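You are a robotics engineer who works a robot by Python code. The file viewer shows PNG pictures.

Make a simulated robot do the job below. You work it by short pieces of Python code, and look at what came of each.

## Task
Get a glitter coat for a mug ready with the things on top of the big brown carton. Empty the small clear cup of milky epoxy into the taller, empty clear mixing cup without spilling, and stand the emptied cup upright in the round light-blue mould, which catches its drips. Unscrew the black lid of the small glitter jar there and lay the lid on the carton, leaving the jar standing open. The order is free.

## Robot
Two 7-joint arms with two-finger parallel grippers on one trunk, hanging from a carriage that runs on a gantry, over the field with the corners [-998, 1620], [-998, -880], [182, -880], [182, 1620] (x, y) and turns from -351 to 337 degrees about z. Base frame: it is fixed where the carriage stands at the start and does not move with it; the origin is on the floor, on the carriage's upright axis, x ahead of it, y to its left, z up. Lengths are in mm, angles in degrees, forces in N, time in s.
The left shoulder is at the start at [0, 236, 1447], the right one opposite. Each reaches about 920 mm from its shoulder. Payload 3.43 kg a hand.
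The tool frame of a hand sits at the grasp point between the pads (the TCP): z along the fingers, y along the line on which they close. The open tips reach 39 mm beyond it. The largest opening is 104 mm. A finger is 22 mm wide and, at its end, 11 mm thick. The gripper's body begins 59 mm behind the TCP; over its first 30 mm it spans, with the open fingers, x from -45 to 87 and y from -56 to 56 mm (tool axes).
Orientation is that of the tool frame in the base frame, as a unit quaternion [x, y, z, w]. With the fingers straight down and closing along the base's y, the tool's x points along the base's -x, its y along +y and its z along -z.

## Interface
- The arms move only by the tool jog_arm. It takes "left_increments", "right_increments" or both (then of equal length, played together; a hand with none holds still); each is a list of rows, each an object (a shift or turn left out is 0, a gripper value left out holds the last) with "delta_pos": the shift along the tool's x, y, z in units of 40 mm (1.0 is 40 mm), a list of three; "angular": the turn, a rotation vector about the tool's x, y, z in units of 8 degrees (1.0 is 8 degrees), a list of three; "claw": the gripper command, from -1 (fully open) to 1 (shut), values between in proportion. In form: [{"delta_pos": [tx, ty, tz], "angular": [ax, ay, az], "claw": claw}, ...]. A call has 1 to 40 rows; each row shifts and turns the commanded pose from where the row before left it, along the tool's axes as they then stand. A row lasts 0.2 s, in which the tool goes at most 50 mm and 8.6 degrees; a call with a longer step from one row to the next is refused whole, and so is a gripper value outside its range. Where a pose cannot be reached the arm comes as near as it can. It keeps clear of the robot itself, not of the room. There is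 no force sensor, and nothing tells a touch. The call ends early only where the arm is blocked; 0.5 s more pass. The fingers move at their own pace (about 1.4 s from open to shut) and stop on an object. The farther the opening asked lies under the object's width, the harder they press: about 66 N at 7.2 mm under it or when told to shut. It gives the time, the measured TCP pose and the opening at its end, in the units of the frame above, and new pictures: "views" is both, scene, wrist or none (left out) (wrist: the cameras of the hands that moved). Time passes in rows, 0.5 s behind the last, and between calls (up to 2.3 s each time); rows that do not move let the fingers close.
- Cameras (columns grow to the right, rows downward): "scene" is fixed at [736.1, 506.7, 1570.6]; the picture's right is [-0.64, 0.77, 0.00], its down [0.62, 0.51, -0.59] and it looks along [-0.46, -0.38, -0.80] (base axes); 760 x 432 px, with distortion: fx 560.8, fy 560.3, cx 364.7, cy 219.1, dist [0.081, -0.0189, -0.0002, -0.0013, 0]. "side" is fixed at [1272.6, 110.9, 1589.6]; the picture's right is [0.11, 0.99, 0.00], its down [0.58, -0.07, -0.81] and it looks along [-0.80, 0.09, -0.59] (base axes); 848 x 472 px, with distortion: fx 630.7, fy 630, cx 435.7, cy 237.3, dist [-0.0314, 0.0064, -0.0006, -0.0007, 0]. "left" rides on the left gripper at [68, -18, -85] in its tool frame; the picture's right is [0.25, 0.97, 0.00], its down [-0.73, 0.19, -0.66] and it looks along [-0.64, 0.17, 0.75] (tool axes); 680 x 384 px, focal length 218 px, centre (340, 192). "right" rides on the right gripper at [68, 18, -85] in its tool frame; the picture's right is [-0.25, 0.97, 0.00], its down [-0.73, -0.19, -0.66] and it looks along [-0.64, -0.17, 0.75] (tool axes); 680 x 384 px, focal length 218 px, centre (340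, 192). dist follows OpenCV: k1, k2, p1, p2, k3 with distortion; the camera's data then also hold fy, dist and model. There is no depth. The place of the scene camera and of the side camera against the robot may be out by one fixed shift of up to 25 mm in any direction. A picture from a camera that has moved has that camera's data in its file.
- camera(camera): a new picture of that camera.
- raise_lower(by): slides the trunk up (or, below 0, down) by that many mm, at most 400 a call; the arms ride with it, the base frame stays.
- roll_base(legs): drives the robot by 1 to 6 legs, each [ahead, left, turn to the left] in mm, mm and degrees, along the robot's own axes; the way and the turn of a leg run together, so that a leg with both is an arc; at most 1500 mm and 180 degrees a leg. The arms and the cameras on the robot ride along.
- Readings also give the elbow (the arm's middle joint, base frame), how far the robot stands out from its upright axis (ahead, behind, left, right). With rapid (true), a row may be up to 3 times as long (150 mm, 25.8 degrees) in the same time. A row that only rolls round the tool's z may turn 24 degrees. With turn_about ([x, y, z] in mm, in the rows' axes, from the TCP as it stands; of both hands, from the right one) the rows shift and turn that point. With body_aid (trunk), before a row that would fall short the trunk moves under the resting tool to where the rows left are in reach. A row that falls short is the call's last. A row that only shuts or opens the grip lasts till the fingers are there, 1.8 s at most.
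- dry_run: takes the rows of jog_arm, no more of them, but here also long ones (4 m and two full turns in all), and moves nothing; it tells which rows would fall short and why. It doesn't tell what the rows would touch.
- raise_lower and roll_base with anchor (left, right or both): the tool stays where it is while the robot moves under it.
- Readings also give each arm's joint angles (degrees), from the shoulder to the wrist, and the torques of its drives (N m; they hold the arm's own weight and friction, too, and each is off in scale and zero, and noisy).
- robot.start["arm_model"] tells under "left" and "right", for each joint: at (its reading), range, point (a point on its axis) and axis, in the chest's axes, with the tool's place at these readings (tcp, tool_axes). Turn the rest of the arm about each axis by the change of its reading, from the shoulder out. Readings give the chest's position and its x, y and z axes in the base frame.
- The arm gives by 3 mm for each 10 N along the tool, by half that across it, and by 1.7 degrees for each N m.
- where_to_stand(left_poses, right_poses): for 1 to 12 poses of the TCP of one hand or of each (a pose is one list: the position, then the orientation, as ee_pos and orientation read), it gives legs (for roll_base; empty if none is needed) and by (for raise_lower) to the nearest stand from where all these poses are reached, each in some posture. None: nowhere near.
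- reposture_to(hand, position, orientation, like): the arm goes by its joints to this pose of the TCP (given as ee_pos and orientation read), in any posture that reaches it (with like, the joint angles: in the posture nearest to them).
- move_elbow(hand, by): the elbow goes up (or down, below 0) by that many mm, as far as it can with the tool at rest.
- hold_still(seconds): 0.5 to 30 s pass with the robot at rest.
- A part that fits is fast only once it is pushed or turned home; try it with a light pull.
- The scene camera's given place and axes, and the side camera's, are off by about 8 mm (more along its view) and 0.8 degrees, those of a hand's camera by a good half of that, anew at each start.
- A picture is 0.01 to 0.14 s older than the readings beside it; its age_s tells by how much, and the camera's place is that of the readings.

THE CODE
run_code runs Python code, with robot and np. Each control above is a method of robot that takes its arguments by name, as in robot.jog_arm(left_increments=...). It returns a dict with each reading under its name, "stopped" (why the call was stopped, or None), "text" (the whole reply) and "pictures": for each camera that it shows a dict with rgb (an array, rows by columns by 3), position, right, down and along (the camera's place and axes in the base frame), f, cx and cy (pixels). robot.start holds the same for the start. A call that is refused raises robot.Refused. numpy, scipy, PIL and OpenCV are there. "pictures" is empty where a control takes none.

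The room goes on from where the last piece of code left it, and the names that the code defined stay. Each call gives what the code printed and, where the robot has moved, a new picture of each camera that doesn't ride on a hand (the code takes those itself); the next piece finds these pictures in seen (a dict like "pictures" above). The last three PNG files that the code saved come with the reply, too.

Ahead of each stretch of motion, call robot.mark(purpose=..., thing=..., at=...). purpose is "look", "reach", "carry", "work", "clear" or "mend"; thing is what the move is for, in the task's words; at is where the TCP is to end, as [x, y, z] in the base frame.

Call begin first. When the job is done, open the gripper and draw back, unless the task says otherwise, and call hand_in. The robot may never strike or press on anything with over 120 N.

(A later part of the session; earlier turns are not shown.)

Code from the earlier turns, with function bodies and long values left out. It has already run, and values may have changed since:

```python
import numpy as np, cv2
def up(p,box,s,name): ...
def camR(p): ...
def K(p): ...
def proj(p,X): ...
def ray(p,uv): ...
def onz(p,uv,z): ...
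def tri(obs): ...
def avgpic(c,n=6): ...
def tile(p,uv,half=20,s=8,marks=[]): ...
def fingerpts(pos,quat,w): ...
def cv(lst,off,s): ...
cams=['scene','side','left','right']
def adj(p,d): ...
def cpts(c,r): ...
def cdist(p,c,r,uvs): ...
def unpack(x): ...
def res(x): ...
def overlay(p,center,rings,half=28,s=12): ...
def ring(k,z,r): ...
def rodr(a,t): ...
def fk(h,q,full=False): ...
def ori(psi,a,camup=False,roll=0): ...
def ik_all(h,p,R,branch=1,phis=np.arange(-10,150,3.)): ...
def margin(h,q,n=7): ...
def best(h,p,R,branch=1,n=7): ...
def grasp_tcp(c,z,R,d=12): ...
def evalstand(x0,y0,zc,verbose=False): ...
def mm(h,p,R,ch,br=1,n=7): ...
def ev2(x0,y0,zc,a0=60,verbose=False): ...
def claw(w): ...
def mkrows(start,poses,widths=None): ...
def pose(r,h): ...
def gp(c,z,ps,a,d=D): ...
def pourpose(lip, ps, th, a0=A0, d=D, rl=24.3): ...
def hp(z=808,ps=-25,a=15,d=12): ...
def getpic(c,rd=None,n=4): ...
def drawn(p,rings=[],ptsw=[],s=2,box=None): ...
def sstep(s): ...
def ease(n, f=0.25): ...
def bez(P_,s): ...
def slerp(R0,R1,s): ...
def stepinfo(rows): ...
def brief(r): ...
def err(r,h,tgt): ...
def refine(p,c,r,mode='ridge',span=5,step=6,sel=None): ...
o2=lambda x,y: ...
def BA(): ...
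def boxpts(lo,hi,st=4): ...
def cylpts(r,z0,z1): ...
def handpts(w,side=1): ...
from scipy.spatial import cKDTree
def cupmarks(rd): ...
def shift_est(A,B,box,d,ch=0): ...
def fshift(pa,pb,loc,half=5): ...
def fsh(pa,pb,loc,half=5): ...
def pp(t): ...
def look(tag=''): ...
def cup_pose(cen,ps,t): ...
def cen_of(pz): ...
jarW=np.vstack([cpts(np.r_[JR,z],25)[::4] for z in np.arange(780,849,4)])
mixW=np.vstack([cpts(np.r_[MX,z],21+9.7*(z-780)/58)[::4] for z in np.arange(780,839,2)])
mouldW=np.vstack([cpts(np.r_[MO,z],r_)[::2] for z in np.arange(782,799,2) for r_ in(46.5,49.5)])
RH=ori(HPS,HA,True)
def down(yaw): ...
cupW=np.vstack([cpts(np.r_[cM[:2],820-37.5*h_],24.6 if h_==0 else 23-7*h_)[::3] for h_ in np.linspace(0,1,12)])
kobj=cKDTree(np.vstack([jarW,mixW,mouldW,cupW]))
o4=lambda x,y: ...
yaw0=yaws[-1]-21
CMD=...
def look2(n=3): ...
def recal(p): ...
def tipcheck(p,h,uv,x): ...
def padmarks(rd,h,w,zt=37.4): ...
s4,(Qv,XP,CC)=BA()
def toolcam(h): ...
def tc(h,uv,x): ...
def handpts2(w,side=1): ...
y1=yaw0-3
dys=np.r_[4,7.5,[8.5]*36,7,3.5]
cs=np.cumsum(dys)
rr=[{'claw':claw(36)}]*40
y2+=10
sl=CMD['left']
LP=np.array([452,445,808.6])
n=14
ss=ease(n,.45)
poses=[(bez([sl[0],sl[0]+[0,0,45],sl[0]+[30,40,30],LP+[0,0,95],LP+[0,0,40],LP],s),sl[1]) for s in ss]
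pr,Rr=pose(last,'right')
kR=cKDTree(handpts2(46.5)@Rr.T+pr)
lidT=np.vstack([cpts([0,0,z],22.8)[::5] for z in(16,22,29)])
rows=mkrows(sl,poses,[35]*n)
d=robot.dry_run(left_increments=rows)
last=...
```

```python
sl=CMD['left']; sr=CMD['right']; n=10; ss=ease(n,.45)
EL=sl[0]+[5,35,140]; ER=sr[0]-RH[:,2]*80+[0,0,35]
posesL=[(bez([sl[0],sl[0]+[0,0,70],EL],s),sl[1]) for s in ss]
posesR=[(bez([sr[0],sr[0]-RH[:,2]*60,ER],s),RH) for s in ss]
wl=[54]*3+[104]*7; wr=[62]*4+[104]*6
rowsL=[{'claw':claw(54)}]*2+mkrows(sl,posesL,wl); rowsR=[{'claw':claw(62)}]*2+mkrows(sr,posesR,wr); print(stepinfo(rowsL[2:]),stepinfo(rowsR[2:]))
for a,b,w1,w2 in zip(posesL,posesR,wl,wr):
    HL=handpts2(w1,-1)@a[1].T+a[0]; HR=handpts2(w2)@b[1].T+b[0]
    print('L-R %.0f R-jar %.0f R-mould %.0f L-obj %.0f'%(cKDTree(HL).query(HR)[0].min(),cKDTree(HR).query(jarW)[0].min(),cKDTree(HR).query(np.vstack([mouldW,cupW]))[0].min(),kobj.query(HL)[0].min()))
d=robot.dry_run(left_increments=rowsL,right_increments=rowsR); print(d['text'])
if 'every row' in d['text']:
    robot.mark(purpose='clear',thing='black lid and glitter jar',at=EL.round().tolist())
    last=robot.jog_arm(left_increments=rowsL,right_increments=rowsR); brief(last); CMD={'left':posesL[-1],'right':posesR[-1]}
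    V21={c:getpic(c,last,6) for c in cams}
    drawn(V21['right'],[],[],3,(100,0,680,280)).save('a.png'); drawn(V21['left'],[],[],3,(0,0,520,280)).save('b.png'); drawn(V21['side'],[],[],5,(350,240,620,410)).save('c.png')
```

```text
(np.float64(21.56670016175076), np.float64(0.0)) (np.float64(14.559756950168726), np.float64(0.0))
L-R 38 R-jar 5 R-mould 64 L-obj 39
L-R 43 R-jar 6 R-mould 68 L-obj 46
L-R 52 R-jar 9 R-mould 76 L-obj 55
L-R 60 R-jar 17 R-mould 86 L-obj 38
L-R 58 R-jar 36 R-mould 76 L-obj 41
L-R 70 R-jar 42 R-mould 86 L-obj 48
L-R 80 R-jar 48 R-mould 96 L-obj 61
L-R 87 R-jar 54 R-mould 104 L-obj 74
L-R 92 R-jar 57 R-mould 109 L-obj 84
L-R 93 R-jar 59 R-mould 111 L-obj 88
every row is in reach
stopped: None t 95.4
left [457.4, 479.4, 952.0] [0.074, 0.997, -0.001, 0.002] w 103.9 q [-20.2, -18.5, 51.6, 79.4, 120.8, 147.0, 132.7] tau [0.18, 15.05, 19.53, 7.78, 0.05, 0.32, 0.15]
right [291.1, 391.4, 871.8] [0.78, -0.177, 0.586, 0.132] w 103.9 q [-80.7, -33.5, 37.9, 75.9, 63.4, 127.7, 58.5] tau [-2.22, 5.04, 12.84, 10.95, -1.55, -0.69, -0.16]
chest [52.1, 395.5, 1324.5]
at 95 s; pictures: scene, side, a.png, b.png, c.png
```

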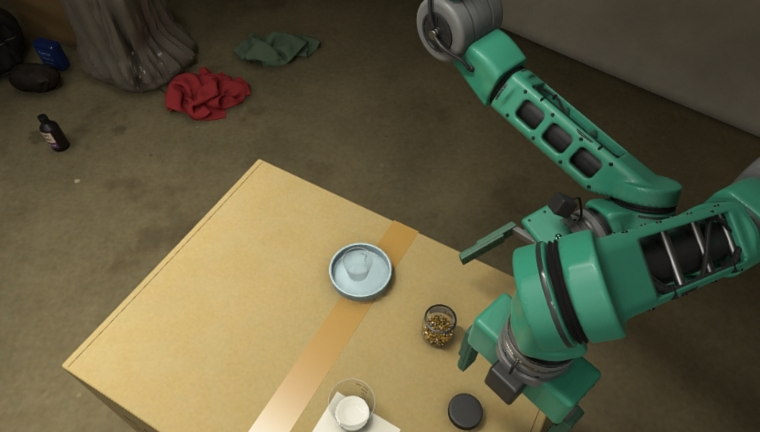

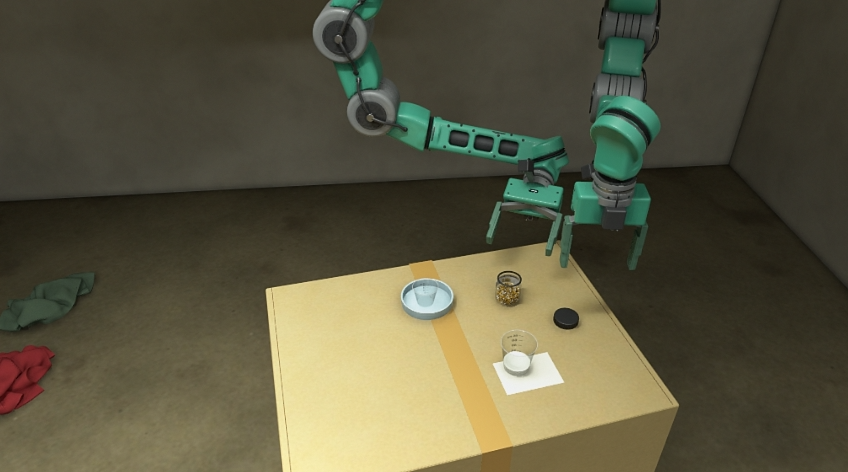

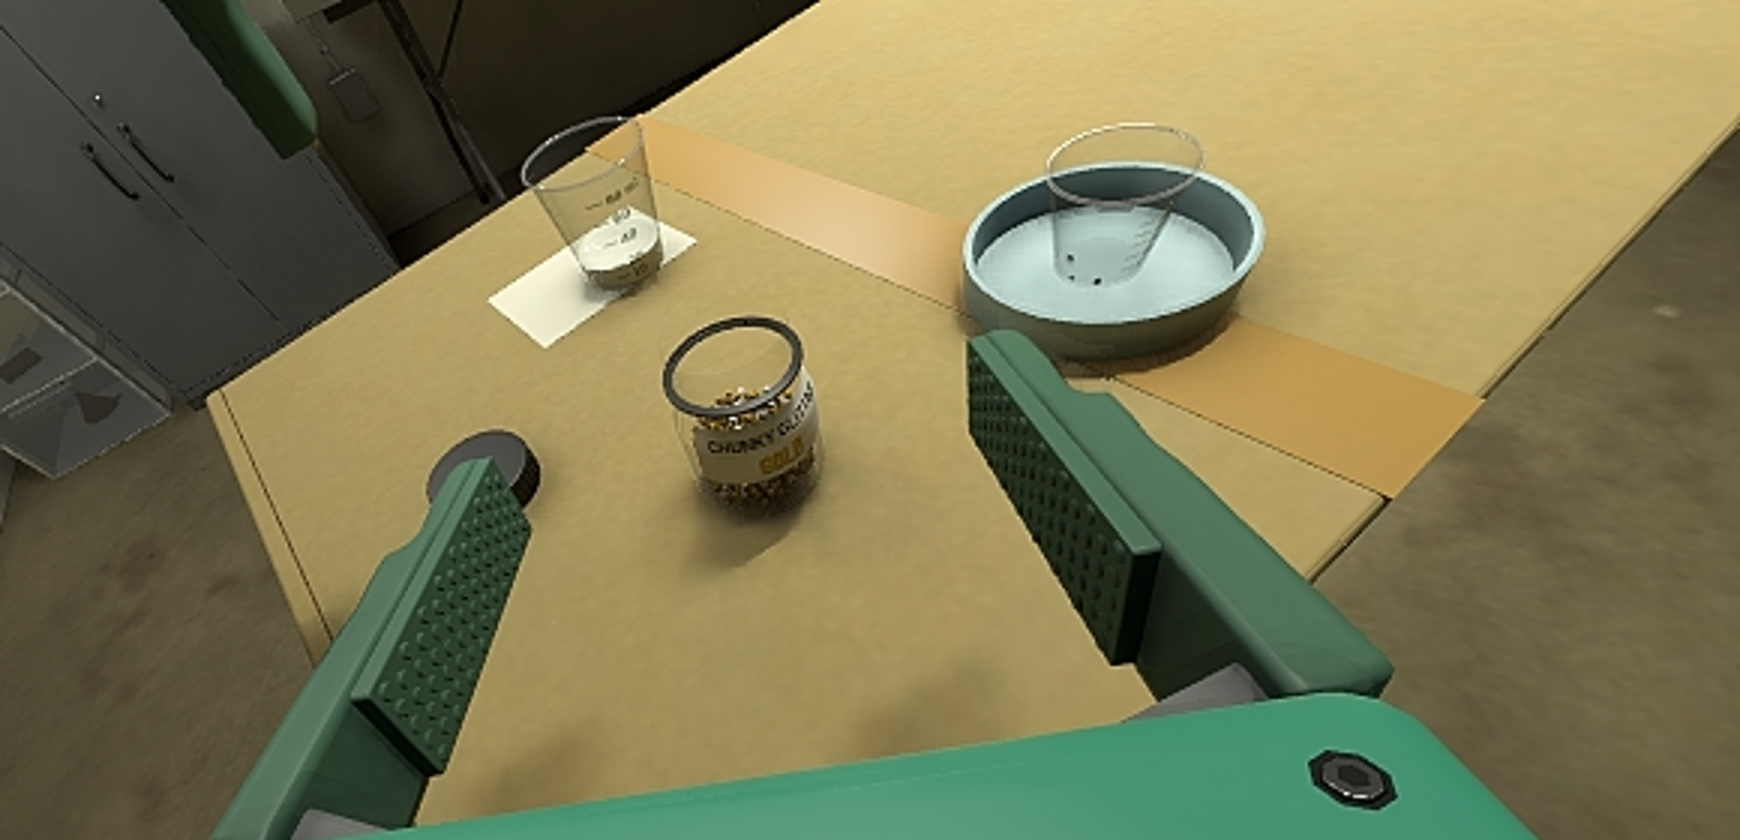

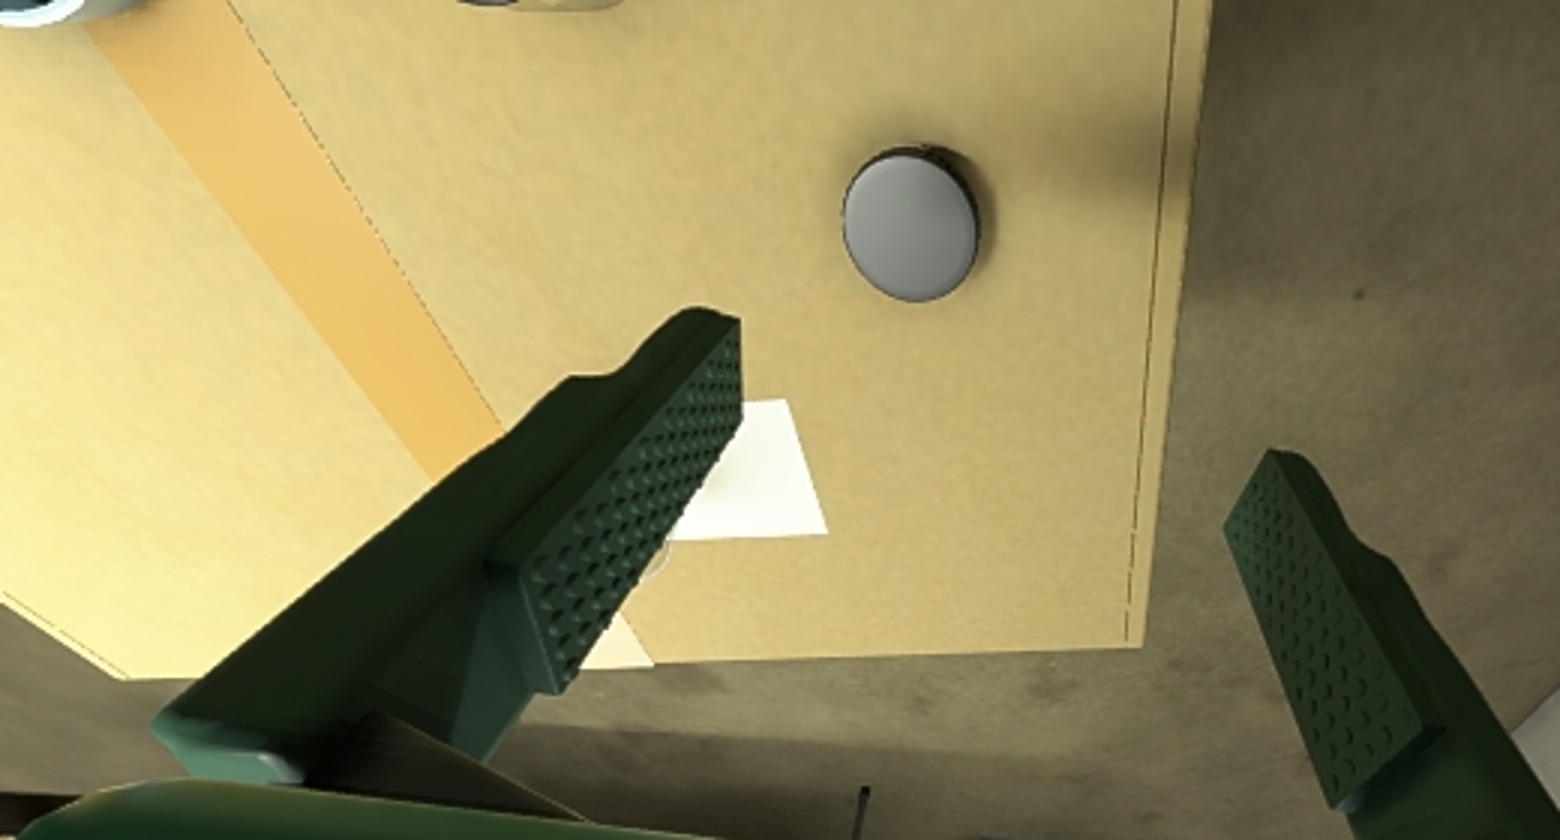

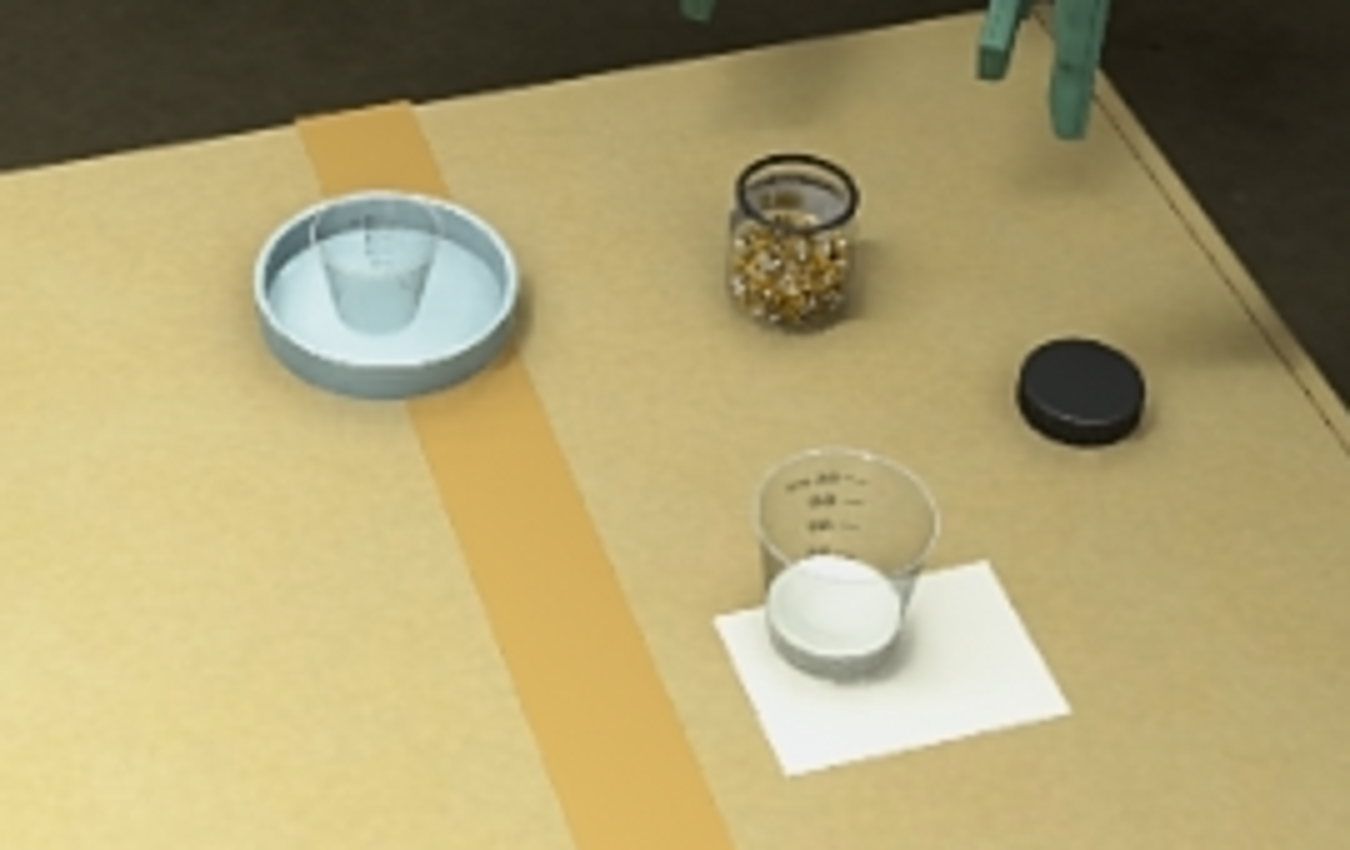

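```python
sl=CMD['left']; sr=CMD['right']; n=6; ss=ease(n,.45)
EL=sl[0]+[0,25,60]; ER=sr[0]+[-10,-15,80]
posesL=[(sl[0]+(EL-sl[0])*s,sl[1]) for s in ss]; posesR=[(sr[0]+(ER-sr[0])*s,RH) for s in ss]
HL=handpts2(104,-1)@sl[1].T+EL; HR=handpts2(104)@RH.T+ER
print(cKDTree(HL).query(HR)[0].min(),kobj.query(HR)[0].min(),kobj.query(HL)[0].min(),last['left_elbow'],ER-RH[:,2]*214)
rowsL=mkrows(sl,posesL,[104]*n); rowsR=mkrows(sr,posesR,[104]*n)
d=robot.dry_run(left_increments=rowsL,right_increments=rowsR); print(d['text'])
if 'every row' in d['text']:
    robot.mark(purpose='clear',thing='open glitter jar',at=ER.round().tolist())
    last=robot.jog_arm(left_increments=rowsL,right_increments=rowsR); brief(last)
    V22={c:getpic(c,last,6) for c in('side','right')}
    drawn(V22['side'],[(CC[k][:3],CC[k][3]) for k in('mould','mix')],[],4,(300,230,640,430)).save('a.png')
```

```text
98.77633208472987 97.30569733750654 147.4385053639401 [117.5, 608.4, 1054.2] [  92.78  464.49 1010.23]
every row is in reach
stopped: None t 97.1
left [457.3, 503.8, 1011.8] [0.074, 0.997, -0.002, 0.002] w 103.9 q [-17.0, -24.8, 68.2, 73.5, 111.0, 158.4, 119.8] tau [0.78, 14.21, 20.89, 8.21, 0.09, 0.38, 0.25]
right [279.6, 378.9, 950.7] [0.779, -0.174, 0.588, 0.132] w 103.7 q [-82.3, -39.5, 38.5, 91.8, 55.4, 135.9, 43.0] tau [-2.81, 5.12, 11.26, 10.99, -1.59, -1.0, -0.06]
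chest [51.0, 396.2, 1327.0]
at 97 s; pictures: scene, side, a.png
```

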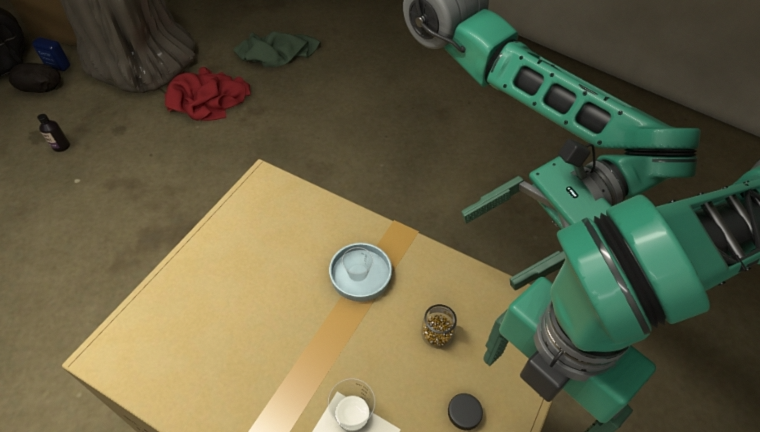

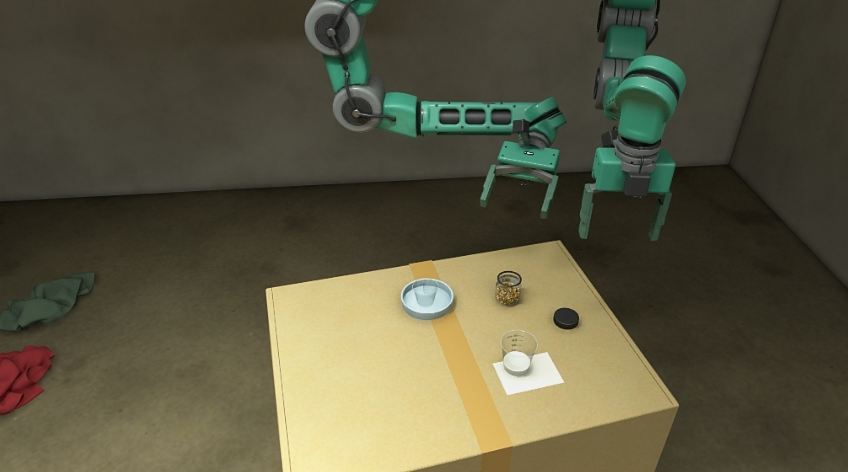

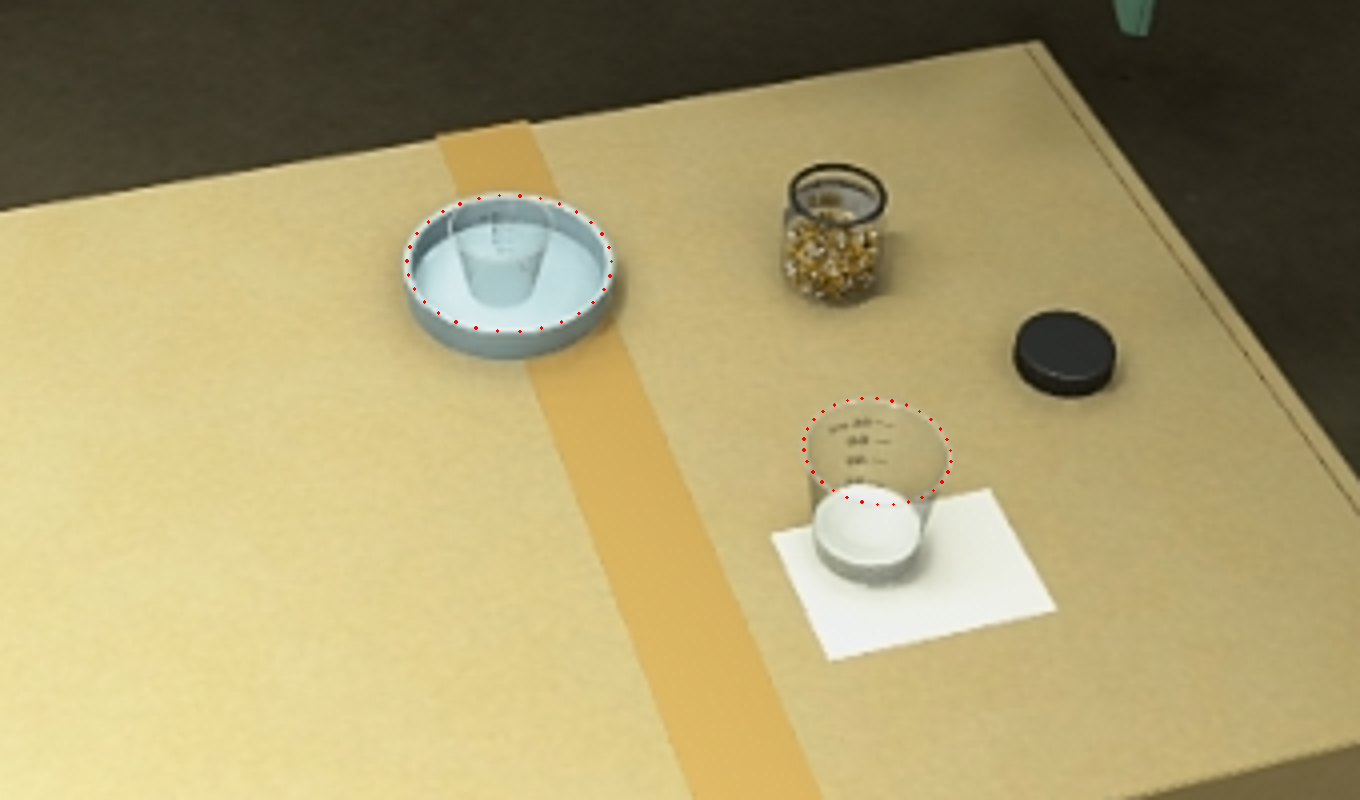

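Request:
hand_in()

```text
Handed in.
```

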